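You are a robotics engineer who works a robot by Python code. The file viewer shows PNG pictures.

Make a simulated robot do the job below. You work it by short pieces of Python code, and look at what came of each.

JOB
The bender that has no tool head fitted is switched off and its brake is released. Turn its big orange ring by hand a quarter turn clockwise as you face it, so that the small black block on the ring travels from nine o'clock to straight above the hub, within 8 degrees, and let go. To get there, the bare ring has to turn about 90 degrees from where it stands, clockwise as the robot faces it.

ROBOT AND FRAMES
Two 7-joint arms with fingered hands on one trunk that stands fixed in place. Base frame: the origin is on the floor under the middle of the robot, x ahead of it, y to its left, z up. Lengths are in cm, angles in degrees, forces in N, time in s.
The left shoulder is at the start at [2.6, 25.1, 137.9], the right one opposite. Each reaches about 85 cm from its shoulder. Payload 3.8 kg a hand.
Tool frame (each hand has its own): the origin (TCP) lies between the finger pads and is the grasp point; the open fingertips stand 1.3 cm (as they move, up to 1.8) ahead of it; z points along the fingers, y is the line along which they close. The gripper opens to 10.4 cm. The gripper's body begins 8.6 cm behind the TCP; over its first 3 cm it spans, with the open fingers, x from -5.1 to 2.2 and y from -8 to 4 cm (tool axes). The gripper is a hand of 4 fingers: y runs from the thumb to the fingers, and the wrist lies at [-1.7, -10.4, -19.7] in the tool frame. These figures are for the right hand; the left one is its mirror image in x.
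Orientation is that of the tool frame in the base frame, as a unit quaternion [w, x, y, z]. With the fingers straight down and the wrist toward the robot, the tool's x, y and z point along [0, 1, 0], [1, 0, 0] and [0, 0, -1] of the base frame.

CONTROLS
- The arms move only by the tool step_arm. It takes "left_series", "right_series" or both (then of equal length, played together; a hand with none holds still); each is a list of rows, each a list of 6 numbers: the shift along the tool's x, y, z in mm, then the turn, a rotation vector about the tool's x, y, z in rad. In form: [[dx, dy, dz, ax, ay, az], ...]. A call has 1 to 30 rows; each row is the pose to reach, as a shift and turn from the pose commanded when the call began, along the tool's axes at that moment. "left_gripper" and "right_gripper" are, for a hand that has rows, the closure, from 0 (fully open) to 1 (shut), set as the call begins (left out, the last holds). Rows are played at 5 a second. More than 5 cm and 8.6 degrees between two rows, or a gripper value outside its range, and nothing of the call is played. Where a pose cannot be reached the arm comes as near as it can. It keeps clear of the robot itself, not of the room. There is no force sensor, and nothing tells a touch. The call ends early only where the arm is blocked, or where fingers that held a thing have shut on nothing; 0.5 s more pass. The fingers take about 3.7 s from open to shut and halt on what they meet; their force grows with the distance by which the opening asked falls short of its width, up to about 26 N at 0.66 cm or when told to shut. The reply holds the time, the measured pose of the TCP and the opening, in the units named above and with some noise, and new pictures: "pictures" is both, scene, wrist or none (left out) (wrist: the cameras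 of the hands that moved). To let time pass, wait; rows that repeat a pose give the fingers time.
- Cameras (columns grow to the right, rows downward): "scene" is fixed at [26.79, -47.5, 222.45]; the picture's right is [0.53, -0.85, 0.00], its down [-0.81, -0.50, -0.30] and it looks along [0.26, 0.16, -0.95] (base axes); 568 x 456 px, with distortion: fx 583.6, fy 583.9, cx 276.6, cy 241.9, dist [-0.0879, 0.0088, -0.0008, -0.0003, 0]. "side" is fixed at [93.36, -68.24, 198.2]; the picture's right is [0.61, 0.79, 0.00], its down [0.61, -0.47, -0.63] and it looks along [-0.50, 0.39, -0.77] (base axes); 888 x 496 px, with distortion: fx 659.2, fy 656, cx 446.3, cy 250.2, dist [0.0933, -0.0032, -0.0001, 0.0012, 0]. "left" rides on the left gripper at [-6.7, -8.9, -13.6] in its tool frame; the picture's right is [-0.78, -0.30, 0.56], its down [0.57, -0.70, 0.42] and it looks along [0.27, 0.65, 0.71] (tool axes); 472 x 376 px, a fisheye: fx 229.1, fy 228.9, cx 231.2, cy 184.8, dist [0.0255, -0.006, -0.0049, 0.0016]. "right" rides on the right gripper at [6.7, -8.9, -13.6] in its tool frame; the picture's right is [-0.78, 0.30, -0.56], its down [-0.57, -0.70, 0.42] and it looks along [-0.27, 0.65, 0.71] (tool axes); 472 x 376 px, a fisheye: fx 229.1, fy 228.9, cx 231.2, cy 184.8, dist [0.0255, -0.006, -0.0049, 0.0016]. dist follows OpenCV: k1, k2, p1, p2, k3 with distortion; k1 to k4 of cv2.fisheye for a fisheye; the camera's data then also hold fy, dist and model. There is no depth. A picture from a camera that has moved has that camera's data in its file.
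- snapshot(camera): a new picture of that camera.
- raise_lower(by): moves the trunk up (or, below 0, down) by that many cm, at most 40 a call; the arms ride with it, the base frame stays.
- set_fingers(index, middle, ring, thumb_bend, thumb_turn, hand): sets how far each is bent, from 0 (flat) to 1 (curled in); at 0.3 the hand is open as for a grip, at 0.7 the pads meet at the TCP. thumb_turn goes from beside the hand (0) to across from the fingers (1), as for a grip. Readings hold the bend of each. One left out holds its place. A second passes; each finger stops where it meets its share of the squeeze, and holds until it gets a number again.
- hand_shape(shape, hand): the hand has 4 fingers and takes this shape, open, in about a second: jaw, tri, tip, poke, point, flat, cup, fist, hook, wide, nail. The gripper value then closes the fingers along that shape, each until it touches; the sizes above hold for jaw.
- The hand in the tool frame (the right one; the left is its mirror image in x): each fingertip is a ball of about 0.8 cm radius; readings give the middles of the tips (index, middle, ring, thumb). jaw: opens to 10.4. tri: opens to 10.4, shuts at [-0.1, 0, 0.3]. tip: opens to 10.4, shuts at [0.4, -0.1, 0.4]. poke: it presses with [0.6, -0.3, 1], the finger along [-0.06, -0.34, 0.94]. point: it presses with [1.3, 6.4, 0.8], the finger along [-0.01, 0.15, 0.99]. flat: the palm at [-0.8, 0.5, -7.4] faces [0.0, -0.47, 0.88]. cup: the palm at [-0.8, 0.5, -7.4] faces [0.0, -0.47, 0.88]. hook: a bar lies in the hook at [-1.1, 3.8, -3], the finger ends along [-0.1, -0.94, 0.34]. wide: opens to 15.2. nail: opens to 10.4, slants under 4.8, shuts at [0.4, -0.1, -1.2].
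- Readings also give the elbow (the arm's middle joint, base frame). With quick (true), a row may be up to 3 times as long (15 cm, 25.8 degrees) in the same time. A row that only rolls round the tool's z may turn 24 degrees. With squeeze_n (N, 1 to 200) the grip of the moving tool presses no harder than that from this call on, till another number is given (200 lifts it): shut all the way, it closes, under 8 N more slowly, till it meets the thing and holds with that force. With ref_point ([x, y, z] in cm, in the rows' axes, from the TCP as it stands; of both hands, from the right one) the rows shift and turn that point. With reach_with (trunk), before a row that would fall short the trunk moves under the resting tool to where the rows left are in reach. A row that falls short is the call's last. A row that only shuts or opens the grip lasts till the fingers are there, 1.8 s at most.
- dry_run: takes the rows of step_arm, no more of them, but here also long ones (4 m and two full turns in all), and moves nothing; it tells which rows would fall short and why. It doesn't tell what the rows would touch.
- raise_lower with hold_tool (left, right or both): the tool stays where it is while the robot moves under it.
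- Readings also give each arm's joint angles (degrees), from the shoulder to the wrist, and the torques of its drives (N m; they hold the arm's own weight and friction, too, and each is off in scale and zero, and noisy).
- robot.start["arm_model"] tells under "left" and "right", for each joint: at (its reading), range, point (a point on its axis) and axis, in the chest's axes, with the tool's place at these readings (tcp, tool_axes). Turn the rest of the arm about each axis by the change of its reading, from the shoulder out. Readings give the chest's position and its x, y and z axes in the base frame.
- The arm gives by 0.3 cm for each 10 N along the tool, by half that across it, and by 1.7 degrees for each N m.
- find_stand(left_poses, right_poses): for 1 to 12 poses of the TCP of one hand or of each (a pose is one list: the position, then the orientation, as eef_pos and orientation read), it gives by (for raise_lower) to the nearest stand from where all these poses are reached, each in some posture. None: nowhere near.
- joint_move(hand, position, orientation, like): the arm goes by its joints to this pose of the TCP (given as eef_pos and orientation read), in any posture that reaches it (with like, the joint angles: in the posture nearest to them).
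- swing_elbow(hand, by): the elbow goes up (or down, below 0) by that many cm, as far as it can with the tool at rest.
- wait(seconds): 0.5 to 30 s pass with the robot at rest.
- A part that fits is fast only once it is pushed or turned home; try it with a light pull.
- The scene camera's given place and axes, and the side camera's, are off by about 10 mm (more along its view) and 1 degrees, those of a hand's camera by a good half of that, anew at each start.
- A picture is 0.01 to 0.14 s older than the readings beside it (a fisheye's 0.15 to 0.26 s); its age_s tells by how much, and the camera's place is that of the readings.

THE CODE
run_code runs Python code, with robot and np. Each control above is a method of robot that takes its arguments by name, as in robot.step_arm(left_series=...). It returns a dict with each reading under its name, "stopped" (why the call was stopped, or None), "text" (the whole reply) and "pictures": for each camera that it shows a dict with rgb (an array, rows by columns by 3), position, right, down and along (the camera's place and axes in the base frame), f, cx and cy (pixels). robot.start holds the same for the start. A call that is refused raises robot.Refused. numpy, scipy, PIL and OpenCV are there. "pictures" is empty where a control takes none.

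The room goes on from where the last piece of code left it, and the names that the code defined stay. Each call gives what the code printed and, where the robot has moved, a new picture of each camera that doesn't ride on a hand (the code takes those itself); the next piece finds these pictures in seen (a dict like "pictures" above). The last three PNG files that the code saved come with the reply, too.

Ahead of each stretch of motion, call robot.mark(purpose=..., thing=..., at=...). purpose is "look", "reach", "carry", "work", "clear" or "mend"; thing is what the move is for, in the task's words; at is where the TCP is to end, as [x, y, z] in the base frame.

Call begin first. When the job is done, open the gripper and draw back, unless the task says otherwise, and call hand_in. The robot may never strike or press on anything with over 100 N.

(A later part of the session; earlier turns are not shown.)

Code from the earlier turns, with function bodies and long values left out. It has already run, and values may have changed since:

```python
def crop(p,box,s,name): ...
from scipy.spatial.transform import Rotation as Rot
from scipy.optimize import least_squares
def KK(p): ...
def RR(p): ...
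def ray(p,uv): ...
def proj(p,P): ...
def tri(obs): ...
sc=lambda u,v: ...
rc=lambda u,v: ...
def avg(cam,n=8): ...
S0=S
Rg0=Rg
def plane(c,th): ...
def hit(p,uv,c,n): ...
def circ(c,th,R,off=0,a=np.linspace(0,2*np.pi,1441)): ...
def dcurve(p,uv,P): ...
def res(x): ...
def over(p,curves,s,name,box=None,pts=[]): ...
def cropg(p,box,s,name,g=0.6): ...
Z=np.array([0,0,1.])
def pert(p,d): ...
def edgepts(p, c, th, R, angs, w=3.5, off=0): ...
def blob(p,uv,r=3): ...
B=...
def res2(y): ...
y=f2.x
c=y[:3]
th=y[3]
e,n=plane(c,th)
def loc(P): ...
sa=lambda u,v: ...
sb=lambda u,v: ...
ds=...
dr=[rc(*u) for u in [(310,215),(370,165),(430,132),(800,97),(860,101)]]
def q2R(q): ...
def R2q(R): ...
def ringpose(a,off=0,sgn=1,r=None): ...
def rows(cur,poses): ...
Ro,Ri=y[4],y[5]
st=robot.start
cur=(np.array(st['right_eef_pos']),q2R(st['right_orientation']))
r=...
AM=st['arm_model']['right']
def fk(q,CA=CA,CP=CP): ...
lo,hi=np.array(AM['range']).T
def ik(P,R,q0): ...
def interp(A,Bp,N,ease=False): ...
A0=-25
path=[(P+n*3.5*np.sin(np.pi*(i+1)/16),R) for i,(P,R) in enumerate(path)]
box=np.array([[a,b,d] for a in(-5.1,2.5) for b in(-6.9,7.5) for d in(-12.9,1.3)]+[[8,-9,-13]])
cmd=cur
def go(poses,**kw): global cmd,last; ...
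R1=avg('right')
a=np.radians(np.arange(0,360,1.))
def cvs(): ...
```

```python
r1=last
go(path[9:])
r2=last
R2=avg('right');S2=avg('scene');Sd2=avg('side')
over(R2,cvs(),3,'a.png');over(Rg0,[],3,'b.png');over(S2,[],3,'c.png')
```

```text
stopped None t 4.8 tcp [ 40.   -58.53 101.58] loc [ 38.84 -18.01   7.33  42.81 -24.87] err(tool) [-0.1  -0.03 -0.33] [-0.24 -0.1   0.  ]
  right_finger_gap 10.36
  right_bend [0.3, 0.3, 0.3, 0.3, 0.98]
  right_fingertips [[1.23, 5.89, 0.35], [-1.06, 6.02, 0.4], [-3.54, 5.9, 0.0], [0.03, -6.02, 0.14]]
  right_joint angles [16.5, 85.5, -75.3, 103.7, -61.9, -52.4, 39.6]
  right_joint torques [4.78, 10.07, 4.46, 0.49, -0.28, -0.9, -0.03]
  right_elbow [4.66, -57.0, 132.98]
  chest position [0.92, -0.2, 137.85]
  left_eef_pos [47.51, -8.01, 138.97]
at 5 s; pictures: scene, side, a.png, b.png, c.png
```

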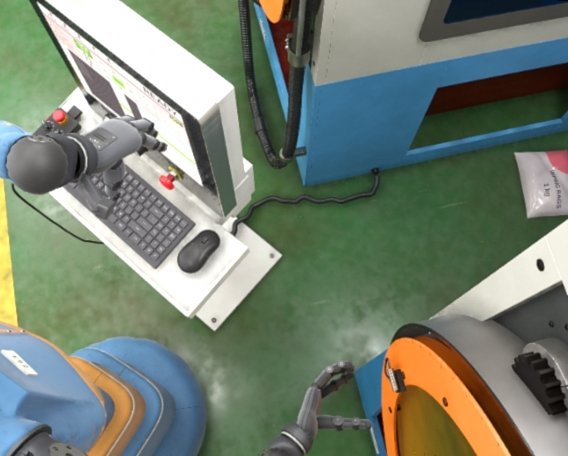

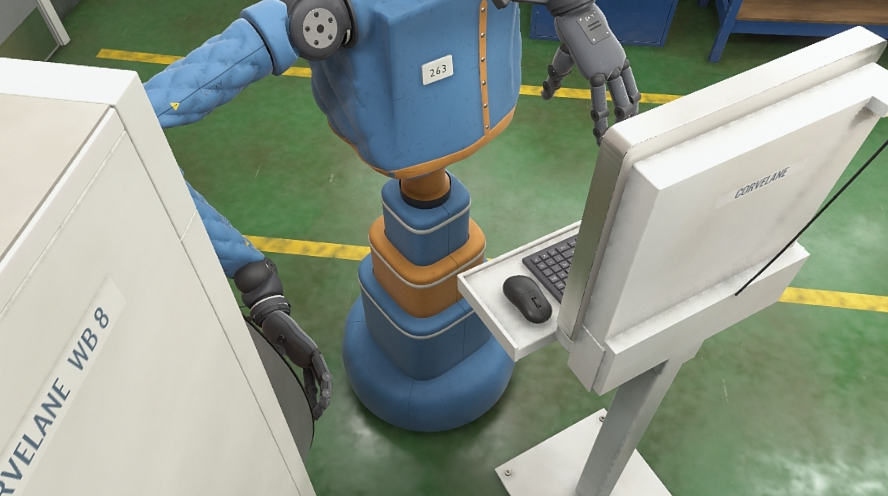

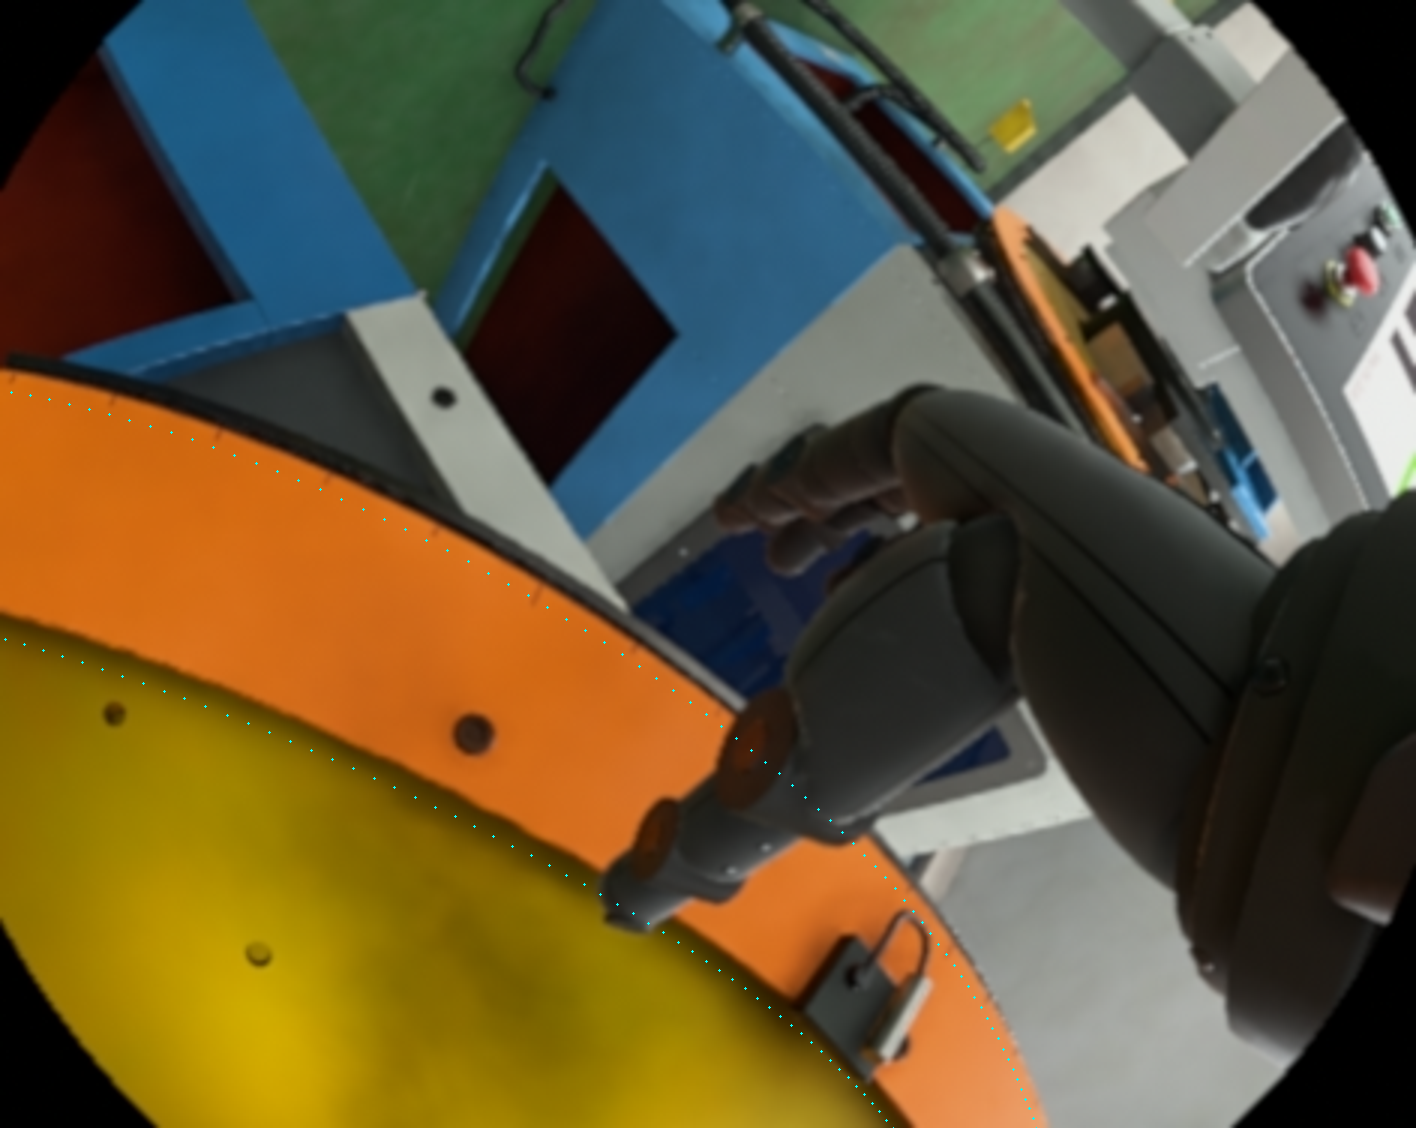

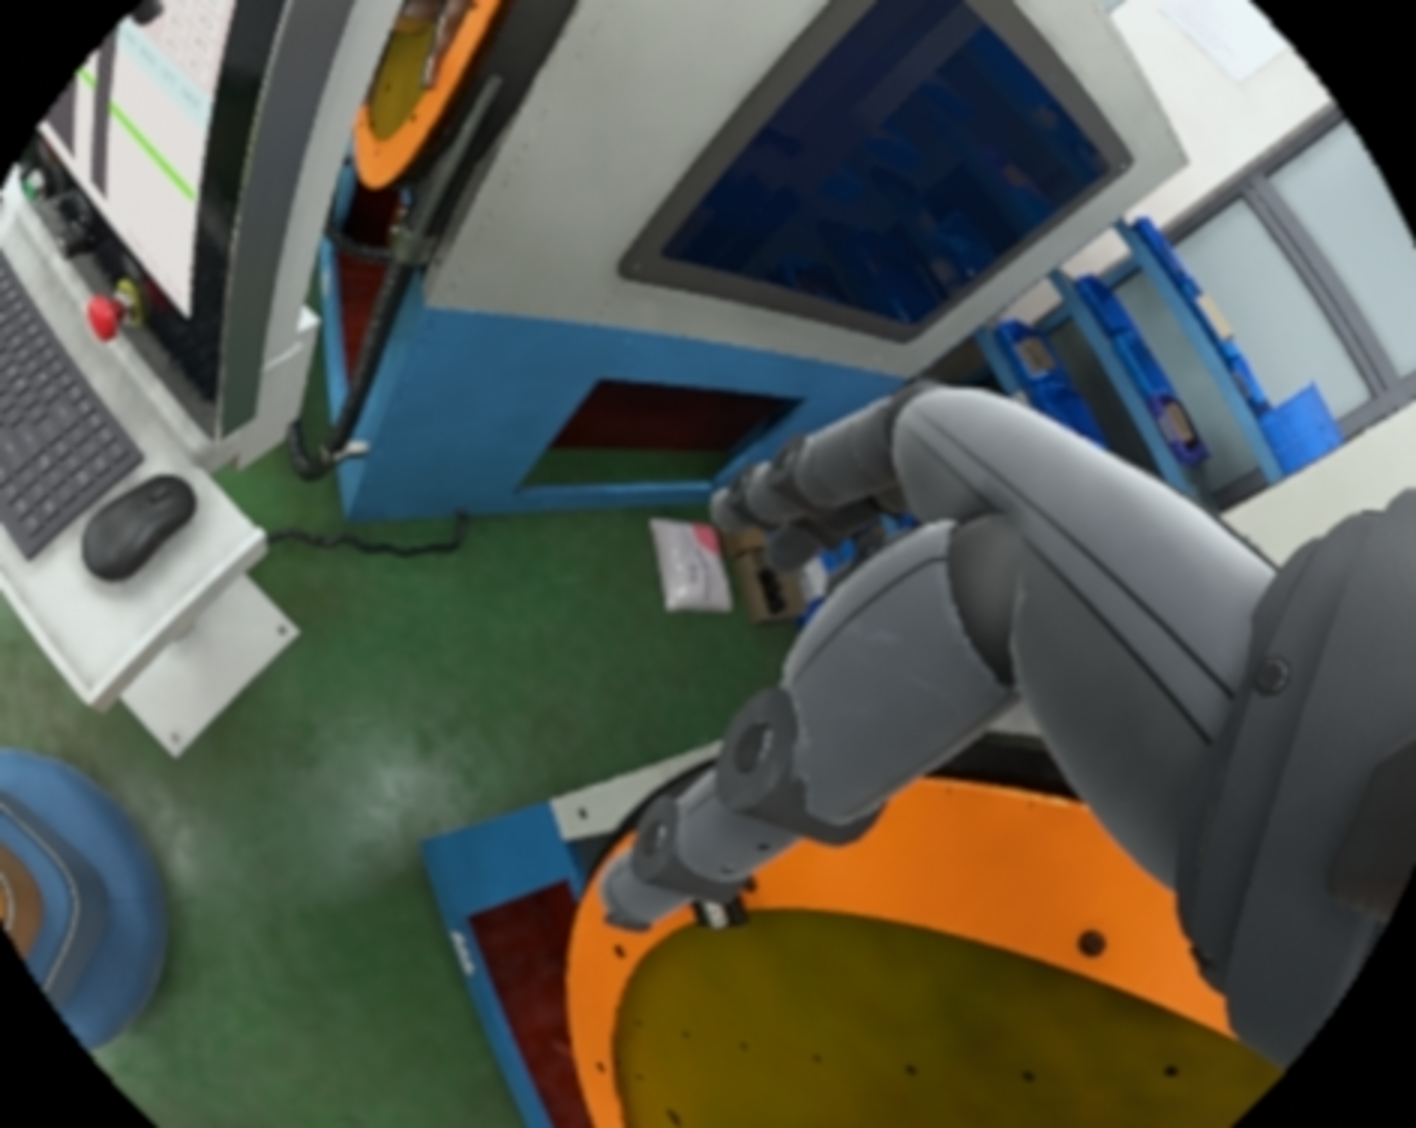

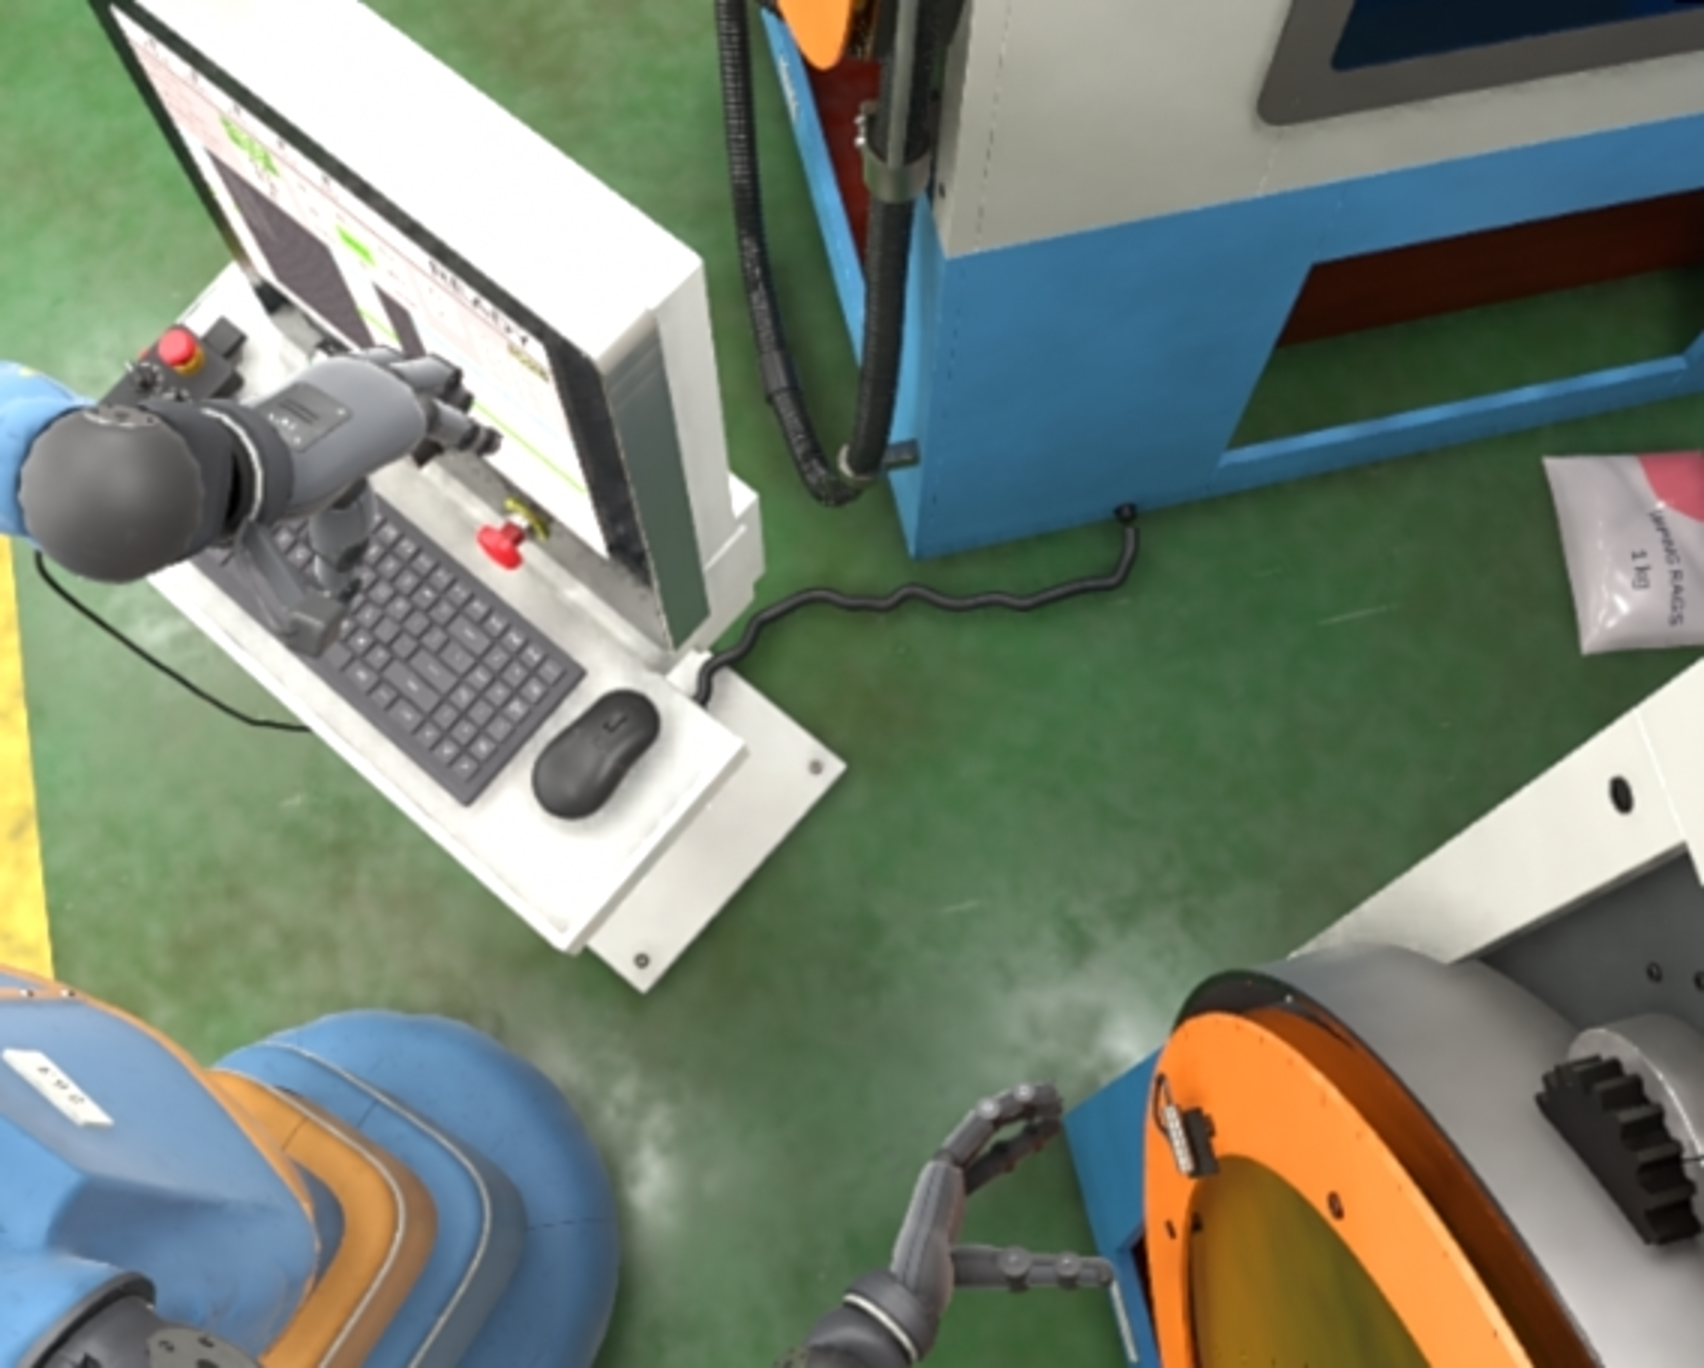

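```python
t3=lambda u,v:np.array([(u+.5)/3-.5,(v+.5)/3-.5])
V={'S':S0,'R0':Rg0,'R1':R1,'R2':R2}
def pertc(p,d):
    M=RR(p);return pert(p,np.r_[M@d[:3],M@d[3:6]])
F={
'fb':dict(R0=(582,813,2),R1=(331,577,4),R2=(443,397,6)),
'gl':dict(R0=(461,514),R1=(384,233),R2=(548,93),S=(1126,512)),
'wb':dict(R0=(637,267),R1=(777,283),R2=(683,552)),
'wb2':dict(R0=(1125,161),R2=(1031,765)),
'bw':dict(R0=(425,306),R1=(668,97),R2=(900,245),S=(946,256)),
'op':dict(R0=(598,380),R1=(621,299),R2=(679,334),S=(1311,265)),
'op2':dict(R0=(806,398),R1=(665,493)),
'fc':dict(R0=(349,520),R1=(328,117),S=(914,558)),
'pb':dict(R0=(281,630,2),R1=(188,102,3),S=(816,766,3)),
'pb2':dict(R0=(175,737),S=(641,960)),
'bc':dict(R0=(423,843),R1=(36,404),S=(1064,1120)),
'bag':dict(R0=(650,519),R1=(460,423),S=(1544,458)),
'bag2':dict(R0=(668,611),R1=(391,494),S=(1583,653)),
'h1':dict(R0=(638,1023,2),R1=(209,877,3),R2=(114,714,6)),
'h2':dict(R0=(686,1034,2),R1=(302,957,3),R2=(258,954)),
'h3':dict(R0=(744,1046,2),R1=(424,1043,4)),
'h4':dict(R0=(639,1077,2),R1=(123,931,3)),
}
FO={k:{v:(blob(V[v],t3(*u[:2]),u[2]) if len(u)==3 else t3(*u),0.3 if len(u)==3 else 0.6) for v,u in o.items()} for k,o in F.items()}
BO={'S':B['S'],'R0':B['R'],'R1':[(-2,blob(R1,t3(81,873),5)),(-1,blob(R1,t3(328,786),6)),(1,t3(1141,1102))],'R2':[(-1,t3(474,734))]}
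def edge2(p,R,angs,w,cc=None,tt=None,pp=None):
    q=dict(pp or p);q['rgb']=p['rgb'];return edgepts(q,c if cc is None else cc,th if tt is None else tt,R,angs,w)
AN={'S':(list(range(-60,-34,2))+list(range(-24,60,2)),list(range(4,50,2))+list(range(-26,-16,2))),
    'R0':(list(range(-80,-22,2))+list(range(20,29,1)),list(range(-40,-12,2))+list(range(4,42,2))),
    'R1':(list(range(-66,-2,2))+list(range(9,24,1)),list(range(-64,-12,2))+list(range(2,29,1))),
    'R2':(list(range(-54,-21,1))+list(range(-4,3,1)),list(range(-52,-23,1))+list(range(-16,-10,1)))}
ED={v:(edge2(V[v],Ro,AN[v][0],3.5 if v!='R2' else 9),edge2(V[v],Ri,AN[v][1],4.5 if v!='R2' else 11)) for v in V}
names=list(FO)
X0=np.array([tri([(V[v],u[0]) for v,u in FO[k].items()])[0] for k in names])
def cams(z):
    out={'S':pert(V['S'],z[8:14])}
    for i,v in enumerate([v for v in V if v!='S']):
        out[v]=pert(pertc(V[v],z[14:20]),z[20+6*i:26+6*i])
    return out
def dcirc(p,uv,c,th,R,off):
    e,n=plane(c,th);h=hit(p,uv,c+off*n,n)-c;a=np.arctan2(h[:,2],h@e)
    for it in range(3):
        q=proj(p,circ(c,th,R,off,a));t=(proj(p,circ(c,th,R,off,a+1e-3))-q)/1e-3;w=uv-q
        a=a+np.clip((w*t).sum(1)/(t*t).sum(1),-.03,.03)
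    return (t[:,0]*w[:,1]-t[:,1]*w[:,0])/np.linalg.norm(t,axis=1)
def res3(z,verbose=False):
    c=z[:3];th=z[3];C=cams(z);r={};nv=len(V)-1
    for v,p in C.items():
        r[v+'o']=dcirc(p,ED[v][0],c,th,z[4],-0.1)/.6
        r[v+'i']=dcirc(p,ED[v][1],c,th,z[5],0)/.6
        r[v+'b']=np.concatenate([(proj(p,circ(c,th,z[6],0.1,np.array([z[7]+j*np.pi/6])))[0]-u)/.35 for j,u in BO[v]])
    X=z[20+6*nv:].reshape(-1,3)
    for k,P in zip(names,X):
        r[k]=np.concatenate([(proj(C[v],P)[0]-u)/s for v,(u,s) in FO[k].items()])
    r['pr']=np.r_[z[8:11]/.7,z[11:14]/.011,z[14:17]/.4,z[17:20]/.007,(z[20:20+6*nv].reshape(-1,6)/[.05,.05,.05,.001,.001,.001]).ravel()]
    if verbose:
        for k,v in r.items(): print(k,len(v),round(v.mean(),2),round(v.std(),2),round(abs(v).max(),1))
    return np.concatenate(list(r.values()))
z=np.r_[y[:8],np.zeros(12+18),X0.ravel()]
for it in range(2):
    f3=least_squares(res3,z,loss='soft_l1',x_scale='jac',max_nfev=40);z=f3.x;C=cams(z)
    if it==0: ED={v:(edge2(V[v],z[4],AN[v][0],2.5,z[:3],z[3],C[v]),edge2(V[v],z[5],AN[v][1],2.5,z[:3],z[3],C[v])) for v in V}
res3(z,True)
print(z[:8],np.degrees(z[[3,7]]),'scene',z[8:11],np.degrees(z[11:14]),'hand',z[14:17],np.degrees(z[17:20]))
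sd=np.sqrt(np.diag(np.linalg.inv(f3.jac.T@f3.jac)));print(sd[:8],np.degrees(sd[[3,7]]),sd[14:17])
c=z[:3];th=z[3];e,n=plane(c,th);Ro,Ri=z[4],z[5]
for k,P in zip(names,z[38:].reshape(-1,3)): print(k,P,loc(P))
print('tcp',loc(np.array(last['right_eef_pos'])))
def tips(r): return np.array(r['right_eef_pos'])+np.array(r['right_fingertips'])@q2R(r['right_orientation']).T
over(C['R2'],cvs()+[(tips(r2),'red')],3,'a.png');over(pert(S2,z[8:14]),cvs()+[(tips(r2),'red')],5,'b.png',(290,300,520,456))
```

```text
So 44 -0.2 0.77 1.6
Si 24 0.23 0.88 3.8
Sb 4 1.38 6.42 11.4
R0o 36 -0.27 0.3 1.2
R0i 33 0.35 0.51 1.7
R0b 6 0.16 0.78 1.7
R1o 47 0.01 0.36 0.7
R1i 53 0.1 0.57 1.8
R1b 6 -0.35 1.07 2.1
R2o 40 0.04 0.26 0.6
R2i 34 -0.05 0.62 1.4
R2b 2 0.41 0.52 0.9
fb 6 -0.18 0.39 0.8
gl 8 -0.09 0.25 0.6
wb 6 2.38 38.49 72.6
wb2 4 29.3 51.65 118.8
bw 8 -0.09 0.41 0.8
op 8 -0.08 0.42 0.8
op2 4 0.02 0.08 0.1
fc 6 0.01 0.37 0.7
pb 6 0.11 0.46 0.7
pb2 4 -0.0 0.06 0.1
bc 6 0.04 0.91 2.1
bag 6 -0.02 0.35 0.6
bag2 6 -0.13 0.6 1.2
h1 6 0.49 0.72 1.4
h2 6 -0.02 0.34 0.5
h3 4 0.23 0.59 1.1
h4 4 0.13 0.3 0.6
pr 30 -0.11 0.58 1.3
[ 16.53 -91.04 119.66   0.78  47.72  39.59  41.46  -0.  ] [44.62 -0.1 ] scene [ 0.64  0.33 -0.21] [-0.18  0.08 -0.04] hand [-0.44 -0.13 -0.51] [-0.06 -0.01 -0.45]
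[0.51 0.21 0.29 0.   0.29 0.24 0.26 0.  ] [0.17 0.11] [0.13 0.31 0.5 ]
fb [ 56.93 -63.56  82.74] [ 48.06 -36.92  -8.81  60.6  -37.53]
gl [133.45 -29.57   3.44] [ 126.39 -116.22  -38.37  171.7   -42.6 ]
wb [136.06 -30.71  91.  ] [127.46 -28.66 -41.01 130.64 -12.67]
wb2 [ 84.69 -53.86 156.2 ] [ 74.63  36.54 -21.41  83.09  26.09]
bw [112.88  -7.6   75.85] [127.19 -43.81  -8.28 134.53 -19.01]
op [142.12 -37.3   60.14] [127.14 -59.53 -49.96 140.39 -25.09]
op2 [191.99 -84.46  58.16] [ 129.51  -61.5  -118.55  143.37  -25.4 ]
fc [112.94  -8.16   2.01] [ 126.83 -117.65   -8.72  173.    -42.85]
pb [ 80.51 -12.43   2.89] [ 100.75 -116.78   11.01  154.23  -49.21]
pb2 [46.19 -9.49 15.7 ] [  78.39 -103.96   37.22  130.2   -52.98]
bc [ 58.16 -62.43   3.06] [  49.72 -116.6    -8.87  126.76  -66.9 ]
bag [173.72 -76.01   1.18] [ 122.45 -118.48  -99.71  170.39  -44.06]
bag2 [150.61 -93.36  -0.69] [  93.81 -120.35  -95.82  152.59  -52.06]
h1 [ 36.85 -73.67  92.46] [ 26.66 -27.2   -1.9   38.09 -45.58]
h2 [ 36.92 -73.81 100.6 ] [ 26.62 -19.06  -2.05  32.74 -35.61]
h3 [ 36.91 -73.79 108.81] [ 26.62 -10.86  -2.04  28.75 -22.19]
h4 [ 31.5  -78.85  87.6 ] [ 19.22 -32.06  -1.83  37.38 -59.06]
tcp [ 39.54 -18.08   6.66  43.48 -24.58]
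at 5 s; pictures: a.png, b.png
```

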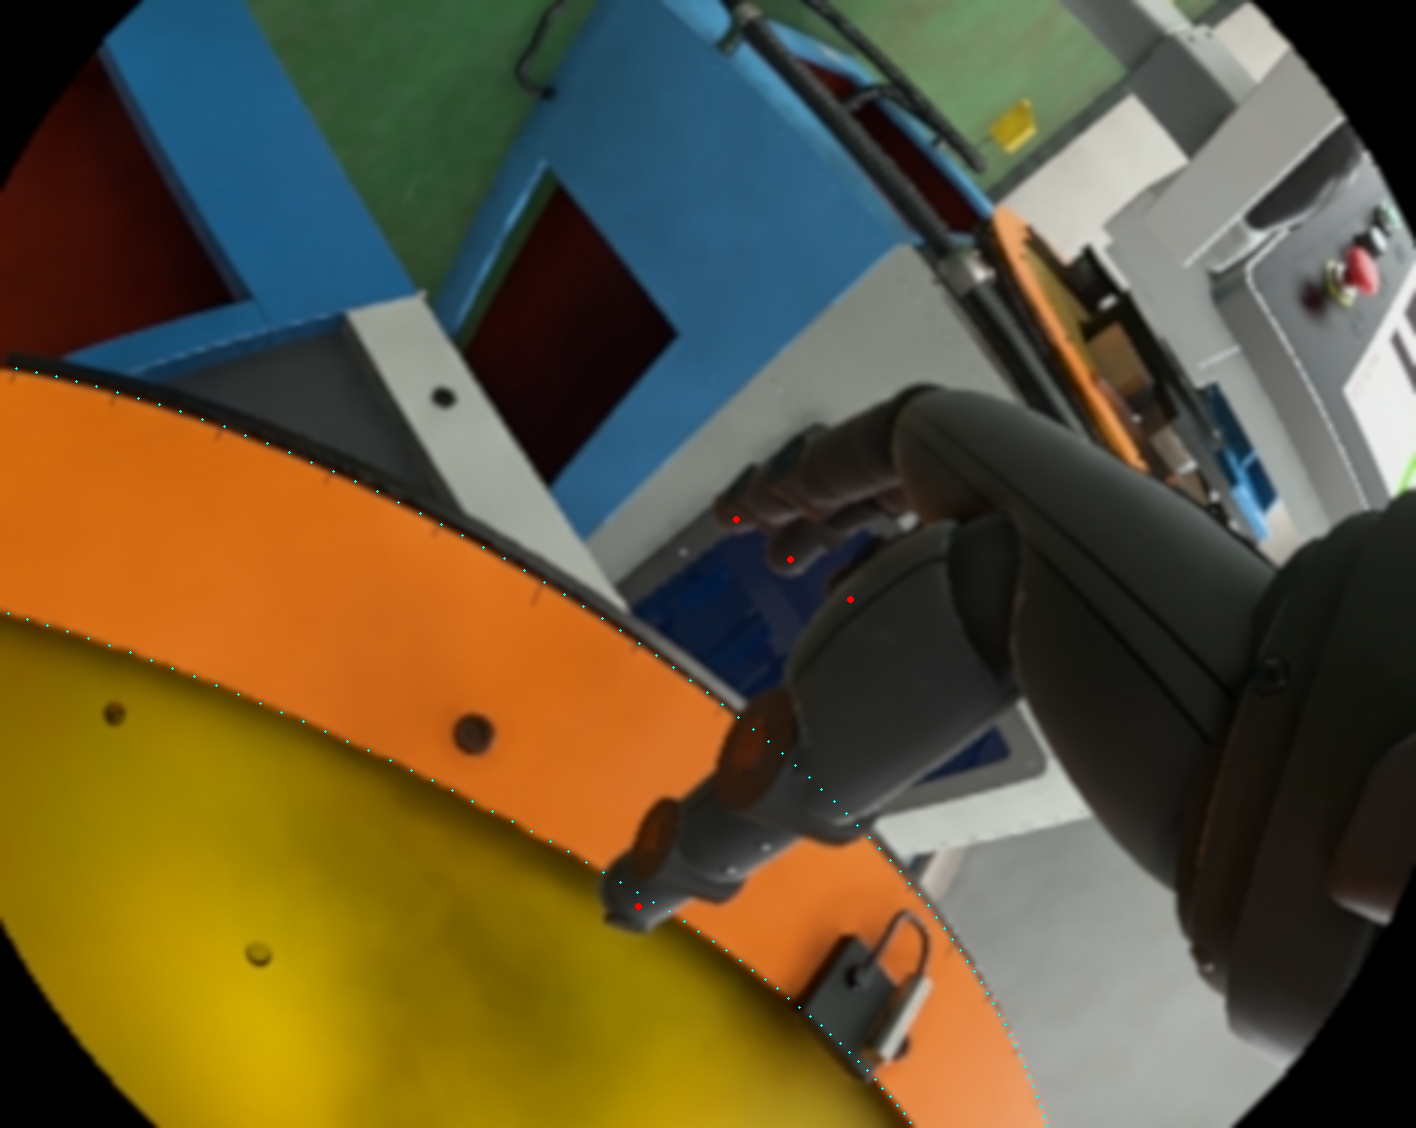

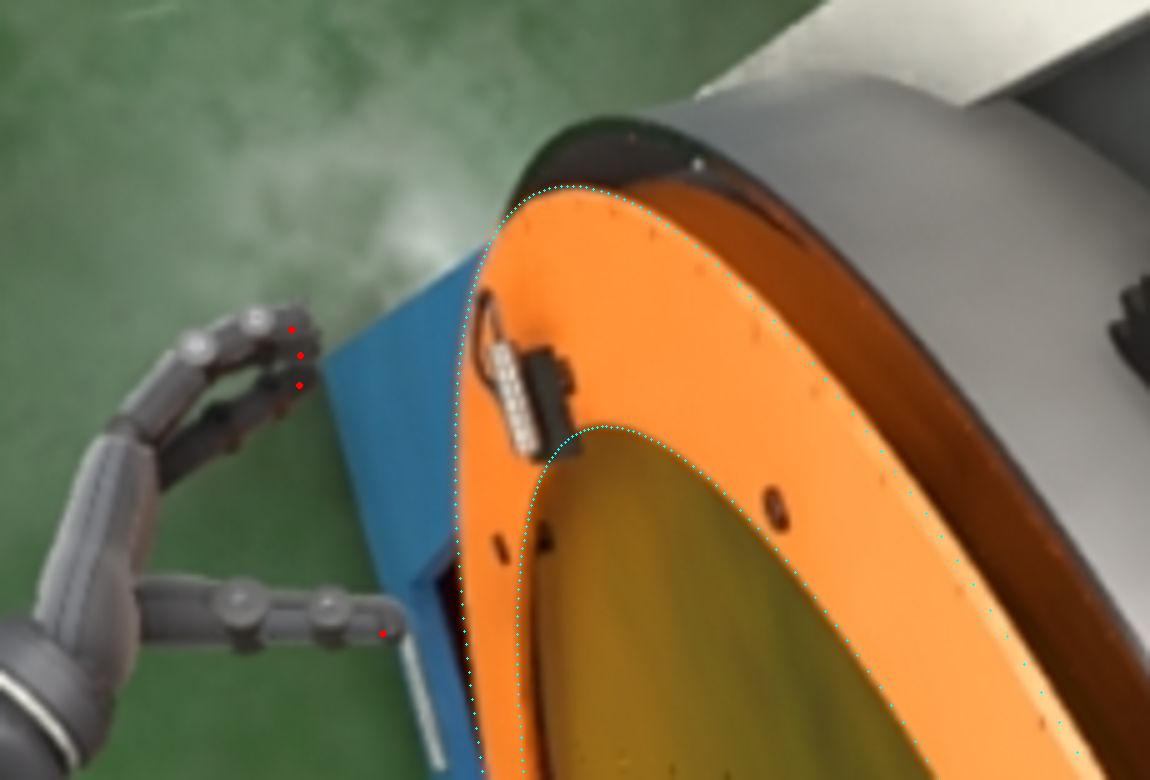

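```python
FO['wb'].pop('R2',None);FO.pop('wb2',None);FO.pop('pb2',None)
BO['S']=[(1,np.array(sc(575,710))),(-1,np.array(sc(301,748)))]
names=list(FO);X0=np.array([tri([(C[v],u[0]) for v,u in FO[k].items()])[0] for k in names])
s5=lambda u,v:np.array([290+(u+.5)/5-.5,300+(v+.5)/5-.5])
T2=tips(r2)
TK=np.array([t3(*u) for u in [(12,380),(113,402),(219,433),(327,479),(435,532),(536,596),(634,648),(721,720)]])
print([loc(h)[3:] for h in hit(C['R2'],TK,c,n)])
def res4(z,verbose=False):
    C=cams(z);r=[res3(z,verbose)]
    p=pertc(R2,z[14:20])
    a=(proj(p,T2[[0,1,3]])-np.array([t3(734,513),t3(789,552),t3(630,897)])).ravel()/1.2
    b=(proj(C['S'],T2[[2,3]])-np.array([s5(295,323),s5(385,621)])).ravel()/1.0
    e,n=plane(z[:3],z[3]);h=hit(C['R2'],TK,z[:3],n)-z[:3];an=np.degrees(np.arctan2(h[:,2],h@e)-z[7])
    t=(an-np.arange(-55,-19,5))/.06
    if verbose: print(a,b,t)
    return np.concatenate(r+[a,b,t])
f4=least_squares(res4,np.r_[z[:38],X0.ravel()],loss='soft_l1',x_scale='jac',max_nfev=40);z=f4.x;C=cams(z);res4(z,True)
print(z[:8],np.degrees(z[[3,7]]),'scene',z[8:11],np.degrees(z[11:14]),'hand',z[14:17],np.degrees(z[17:20]))
sd=np.sqrt(np.diag(np.linalg.inv(f4.jac.T@f4.jac)));print(sd[:8],np.degrees(sd[[3,7]]),sd[14:17])
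old=[ringpose(a_)[0] for a_ in(-25,20,68)]
c=z[:3];th=z[3];e,n=plane(c,th);Ro,Ri=z[4],z[5]
print([loc(o) for o in old])
for k,P in zip(names,z[38:].reshape(-1,3)): print(k,P,loc(P))
print('tcp',loc(np.array(last['right_eef_pos'])))
print('block base (lower side)',[loc(h) for h in hit(C['R2'],[t3(803,1007),t3(846,936)],c,n)])
print('block base (upper side)',[loc(h) for h in hit(C['S'],[sa(400,392),sa(330,158)],c,n)],loc(hit(C['R0'],t3(748,922),c,n)[0]))
d1=[t3(*u) for u in [(200,700),(300,665),(450,649),(600,657),(720,681),(1000,793),(1150,893)]]
d2=[t3(*u) for u in [(20,353),(130,375),(480,518),(620,604),(740,697)]]
g=least_squares(lambda w:np.r_[dcurve(C['S'],np.array(ds),circ(c,th,w[0],w[1])),dcurve(C['R0'],np.array(dr),circ(c,th,w[0],w[1])),dcurve(C['R1'],np.array(d1),circ(c,th,w[0],w[1])),dcurve(C['R2'],np.array(d2),circ(c,th,w[0],w[1]))],[50,-3]);print('drum',g.x,g.fun)
```

```text
[array([ 47.22, -54.94]), array([ 47.29, -49.95]), array([ 47.42, -45.05]), array([ 47.34, -40.08]), array([ 47.31, -35.09]), array([ 47.04, -30.06]), array([ 47.41, -25.09]), array([ 47.09, -19.74])]
So 44 -0.24 0.81 1.8
Si 24 0.4 0.83 3.9
Sb 4 1.03 1.62 3.6
R0o 36 -0.26 0.31 1.2
R0i 33 0.34 0.52 1.7
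R0b 6 -0.05 0.64 1.2
R1o 47 0.04 0.4 0.7
R1i 53 0.07 0.59 1.8
R1b 6 -0.29 0.94 1.9
R2o 40 0.01 0.22 0.5
R2i 34 -0.04 0.58 1.3
R2b 2 0.84 0.27 1.1
fb 6 -0.12 0.32 0.6
gl 8 -0.06 0.2 0.5
wb 4 -0.05 0.33 0.5
bw 8 -0.08 0.3 0.5
op 8 -0.04 0.47 0.8
op2 4 0.02 0.09 0.1
fc 6 0.01 0.37 0.7
pb 6 0.11 0.46 0.6
bc 6 0.0 0.8 1.8
bag 6 -0.0 0.35 0.6
bag2 6 -0.12 0.57 1.1
h1 6 0.62 0.87 1.8
h2 6 0.02 0.34 0.5
h3 4 0.23 0.59 1.1
h4 4 0.2 0.44 0.8
pr 30 -0.13 0.62 1.7
[-0.19  0.03 -0.75  0.3   0.88 -0.33] [-0.48  0.13 -0.29  1.03] [ 1.11  1.27 -0.2  -0.58 -0.57 -0.08 -0.54  5.27]
[ 16.47 -90.95 119.84   0.78  47.48  39.39  41.26  -0.  ] [44.7  -0.11] scene [ 0.28  0.25 -0.02] [-0.17  0.04  0.01] hand [-0.32  0.14 -0.66] [ 0.04 -0.07 -0.48]
[0.18 0.14 0.1  0.   0.17 0.15 0.16 0.  ] [0.16 0.09] [0.06 0.07 0.15]
[array([ 39.55, -18.63,  -0.16,  43.71, -25.23]), array([41.  , 14.75, -0.16, 43.57, 19.78]), array([16.33, 40.29, -0.13, 43.48, 67.93])]
fb [ 56.69 -63.61  82.99] [ 47.82 -36.86  -8.86  60.37 -37.62]
gl [133.6  -29.48   3.  ] [ 126.5  -116.84  -38.69  172.2   -42.73]
wb [135.05 -30.39  91.32] [126.88 -28.52 -40.36 130.05 -12.67]
bw [112.75  -7.54  75.88] [127.1  -43.97  -8.43 134.49 -19.08]
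op [142.14 -37.25  60.06] [127.09 -59.78 -50.22 140.45 -25.19]
op2 [192.28 -84.43  57.98] [ 129.55  -61.86 -119.02  143.56  -25.53]
fc [112.95  -8.01   1.65] [ 126.92 -118.19   -8.91  173.43  -42.96]
pb [ 80.44 -12.32   2.49] [ 100.77 -117.36   10.9   154.69  -49.35]
bc [ 58.04 -62.48   2.8 ] [  49.57 -117.04   -9.    127.1   -67.05]
bag [174.04 -76.     0.75] [ 122.51 -119.09 -100.2   170.86  -44.19]
bag2 [150.82 -93.42  -1.07] [  93.76 -120.91  -96.25  153.01  -52.21]
h1 [ 36.65 -73.69  92.75] [ 26.48 -27.09  -1.92  37.89 -45.65]
h2 [ 36.73 -73.8  100.87] [ 26.46 -18.97  -2.06  32.56 -35.64]
h3 [ 36.73 -73.79 109.04] [ 26.47 -10.81  -2.05  28.59 -22.2 ]
h4 [ 31.34 -78.82  87.93] [ 19.1  -31.91  -1.83  37.19 -59.1 ]
tcp [ 39.53 -18.26   6.5   43.55 -24.8 ]
block base (lower side) [array([39.13, -5.38,  0.  , 39.49, -7.83]), array([42.73, -5.62,  0.  , 43.1 , -7.49])]
block base (upper side) [array([38.62, -1.93,  0.  , 38.67, -2.86]), array([42.46, -2.26,  0.  , 42.52, -3.04])] [38.46 -1.69  0.   38.5  -2.52]
drum [49.39 -1.64] [ 0.16  0.29  0.29 -0.33 -0.66 -0.11  0.14  0.37  0.22 -0.89  0.73  1.08  0.56  0.34 -0.35  0.77 -0.04  0.33 -0.26 -0.07  1.2   1.09  0.13 -0.44 -1.26 -1.37
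 -0.7 ]
at 5 s; pictures: none, as the robot has not moved
```

```python
ps=[ringpose(A0,o) for o in (4.8,2.6,1.0,0.15,-0.15)]
print(robot.dry_run(right_series=rows(cmd,ps+[ringpose(A0+d,-0.15) for d in np.arange(4,100,4)]))['text'])
robot.mark(purpose='reach',thing='big orange ring',at=[float(v) for v in ps[-1][0]])
r3=go(ps)
print([loc(t) for t in tips(r3)])
R3=avg('right',4);S3=avg('scene',4)
over(pertc(R3,z[14:20]),cvs()+[(tips(r3),'red')],3,'a.png');over(pert(S3,z[8:14]),[(tips(r3),'red')],7,'b.png',(320,300,480,456))
```

```text
every row is in reach
right fingertips at the last pose, as now bent (base frame): [[28.8, -79.0, 166.2], [27.3, -80.5, 167.0], [25.4, -81.8, 167.8], [25.1, -82.4, 155.3]]
stopped None t 6.1 tcp [ 44.4  -63.18 101.55] loc [ 39.39 -18.29   0.1   43.43 -24.91] err(tool) [-0.06 -0.   -0.25] [ 0.07  0.16 -0.1 ]
  right_finger_gap 10.36
  right_bend [0.3, 0.3, 0.3, 0.3, 0.98]
  right_fingertips [[1.23, 5.89, 0.35], [-1.06, 6.02, 0.4], [-3.54, 5.9, 0.0], [0.03, -6.02, 0.14]]
  right_joint angles [20.4, 82.1, -71.7, 91.0, -65.6, -41.6, 46.2]
  right_joint torques [5.67, 9.98, 5.31, -0.25, -0.17, -1.0, -0.01]
  right_elbow [5.98, -56.56, 131.4]
  chest position [0.94, -0.21, 137.85]
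  left_eef_pos [47.52, -8.03, 138.97]
[array([ 44.2 , -21.91,  -0.26,  49.33, -26.37]), array([ 45.29, -19.89,  -0.31,  49.46, -23.71]), array([ 46.23, -17.59,   0.08,  49.46, -20.83]), array([ 33.92, -15.77,  -0.03,  37.41, -24.93])]
at 6 s; pictures: scene, side, a.png, b.png
```

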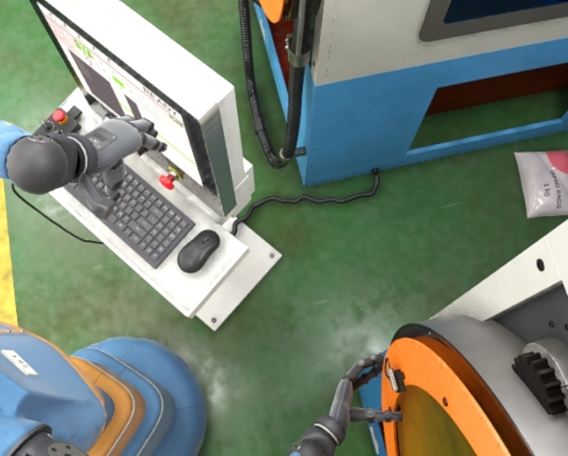

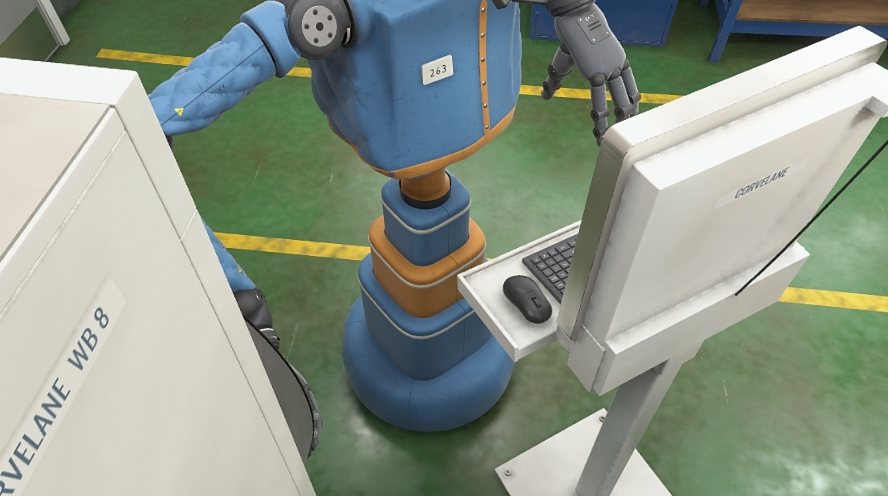

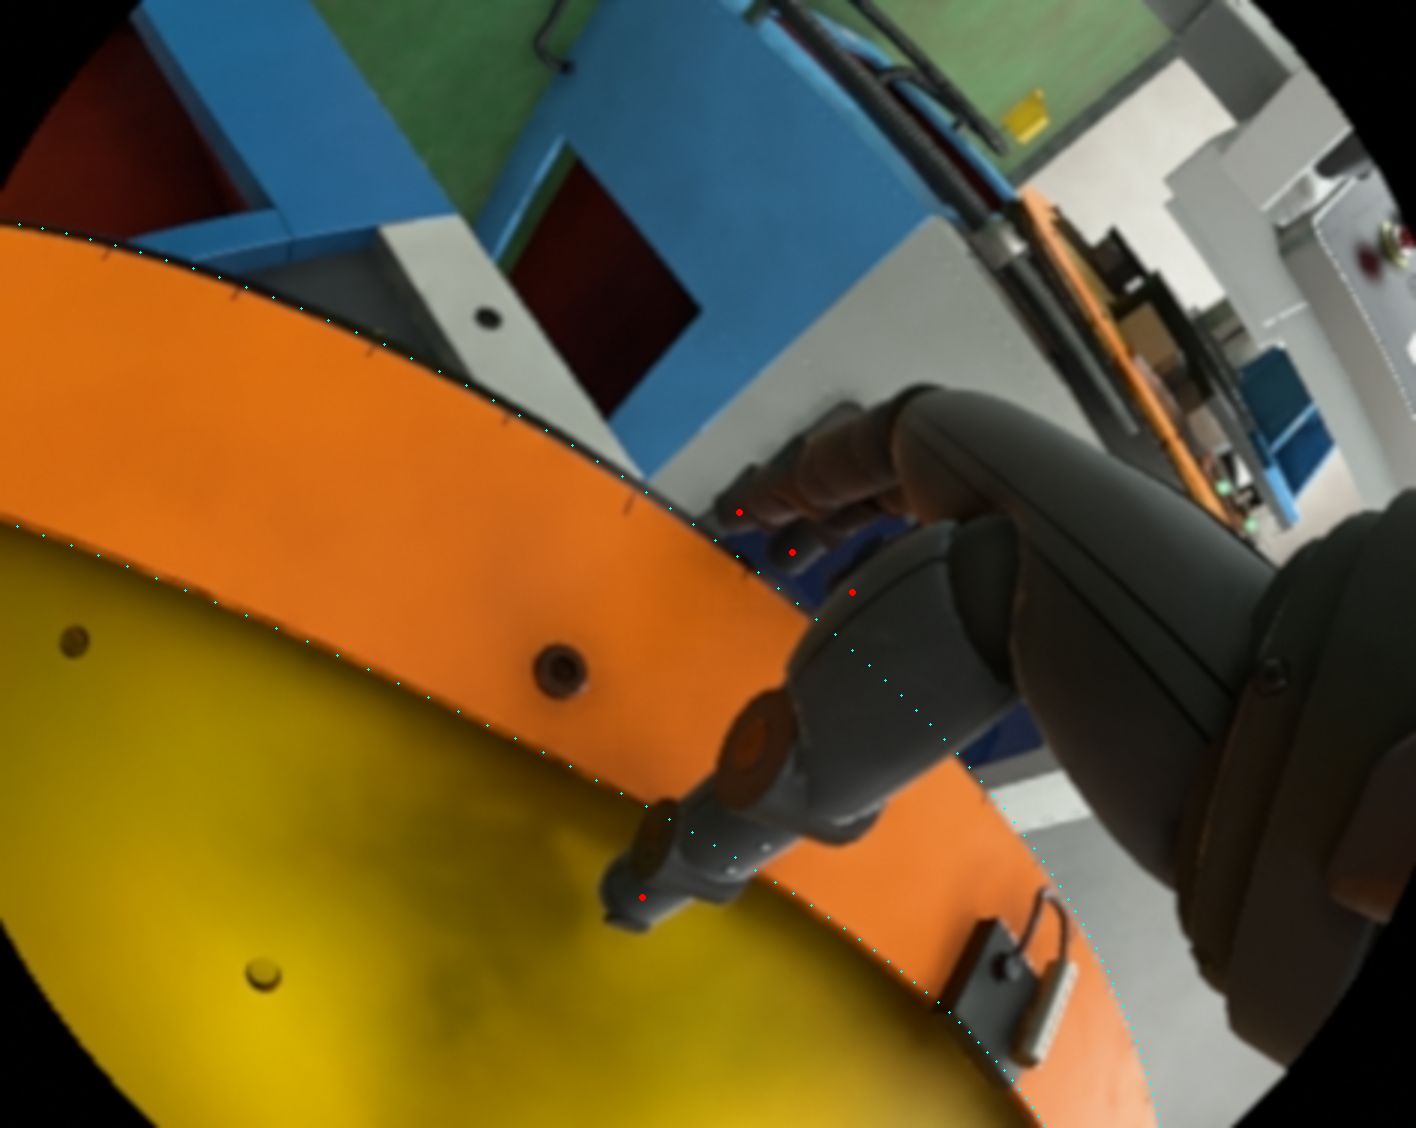

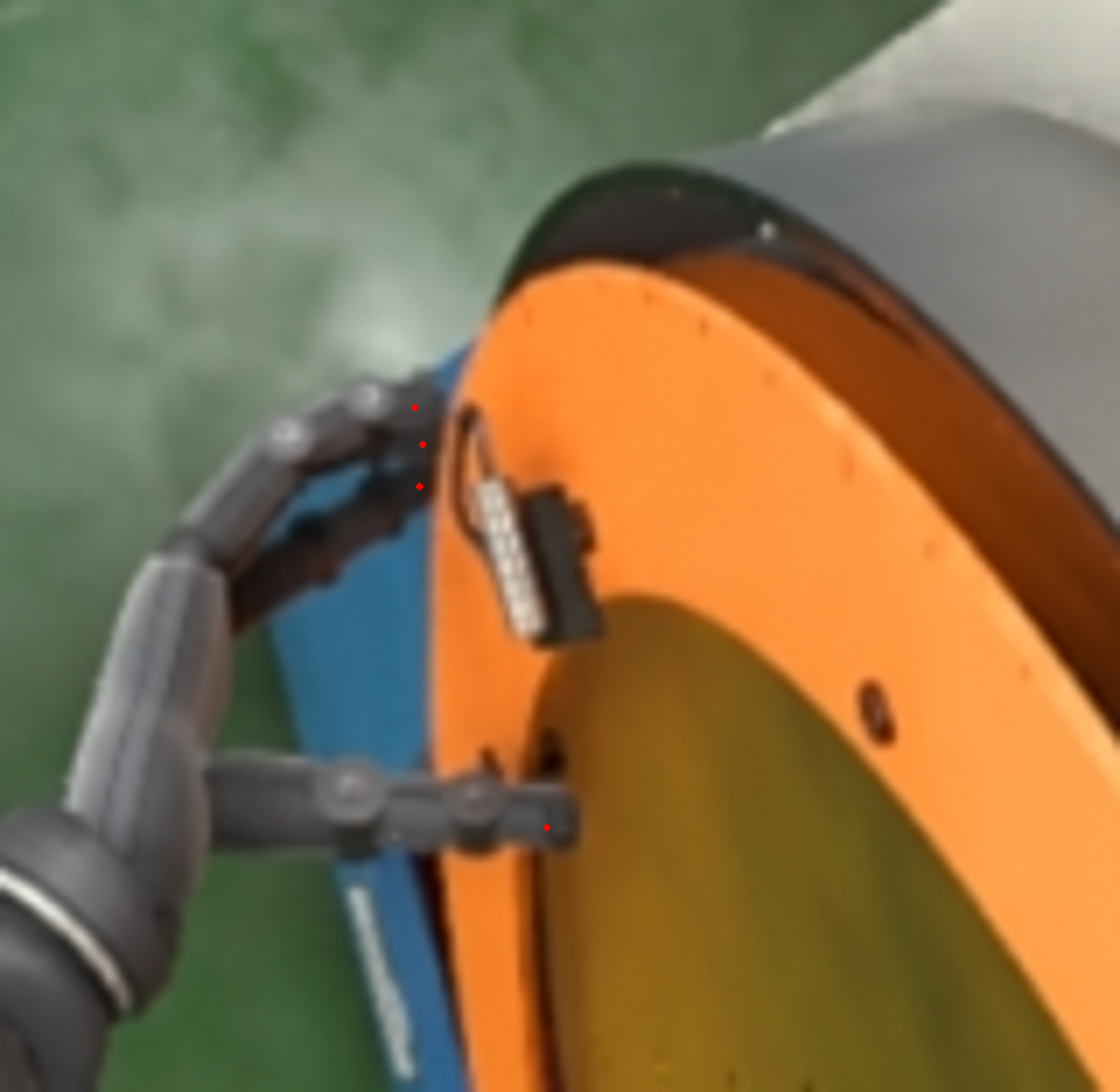

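```python
r4=go([ringpose(A0,-0.3)]*2,right_gripper=1.0)
print([loc(t) for t in tips(r4)])
R4=avg('right',4);S4=avg('scene',4)
over(pertc(R4,z[14:20]),cvs()+[(tips(r4),'red')],3,'a.png');over(pert(S4,z[8:14]),[(tips(r4),'red')],7,'b.png',(320,300,480,456))
```

```text
stopped None t 7.0 tcp [ 44.56 -63.38 101.59] loc [ 39.36 -18.25  -0.16  43.39 -24.88] err(tool) [-0.09 -0.04 -0.14] [ 0.14  0.21 -0.02]
  right_finger_gap 8.34
  right_bend [0.39, 0.38, 0.38, 0.39, 0.98]
  right_fingertips [[1.09, 4.74, 0.35], [-1.1, 4.89, 0.45], [-3.38, 4.82, 0.03], [-0.03, -5.06, 0.34]]
  right_joint angles [20.5, 82.0, -71.6, 90.7, -65.7, -41.3, 46.4]
  right_joint torques [5.69, 9.7, 5.16, 0.36, -0.45, -0.73, 0.07]
  right_elbow [5.85, -56.63, 131.41]
  chest position [0.92, -0.22, 137.85]
  left_eef_pos [47.5, -8.04, 138.98]
[array([ 43.19, -21.25,  -0.51,  48.14, -26.19]), array([ 44.25, -19.33,  -0.62,  48.29, -23.59]), array([ 45.16, -17.23,  -0.21,  48.33, -20.89]), array([ 34.79, -16.09,  -0.48,  38.33, -24.82])]
at 7 s; pictures: scene, side, a.png, b.png
```

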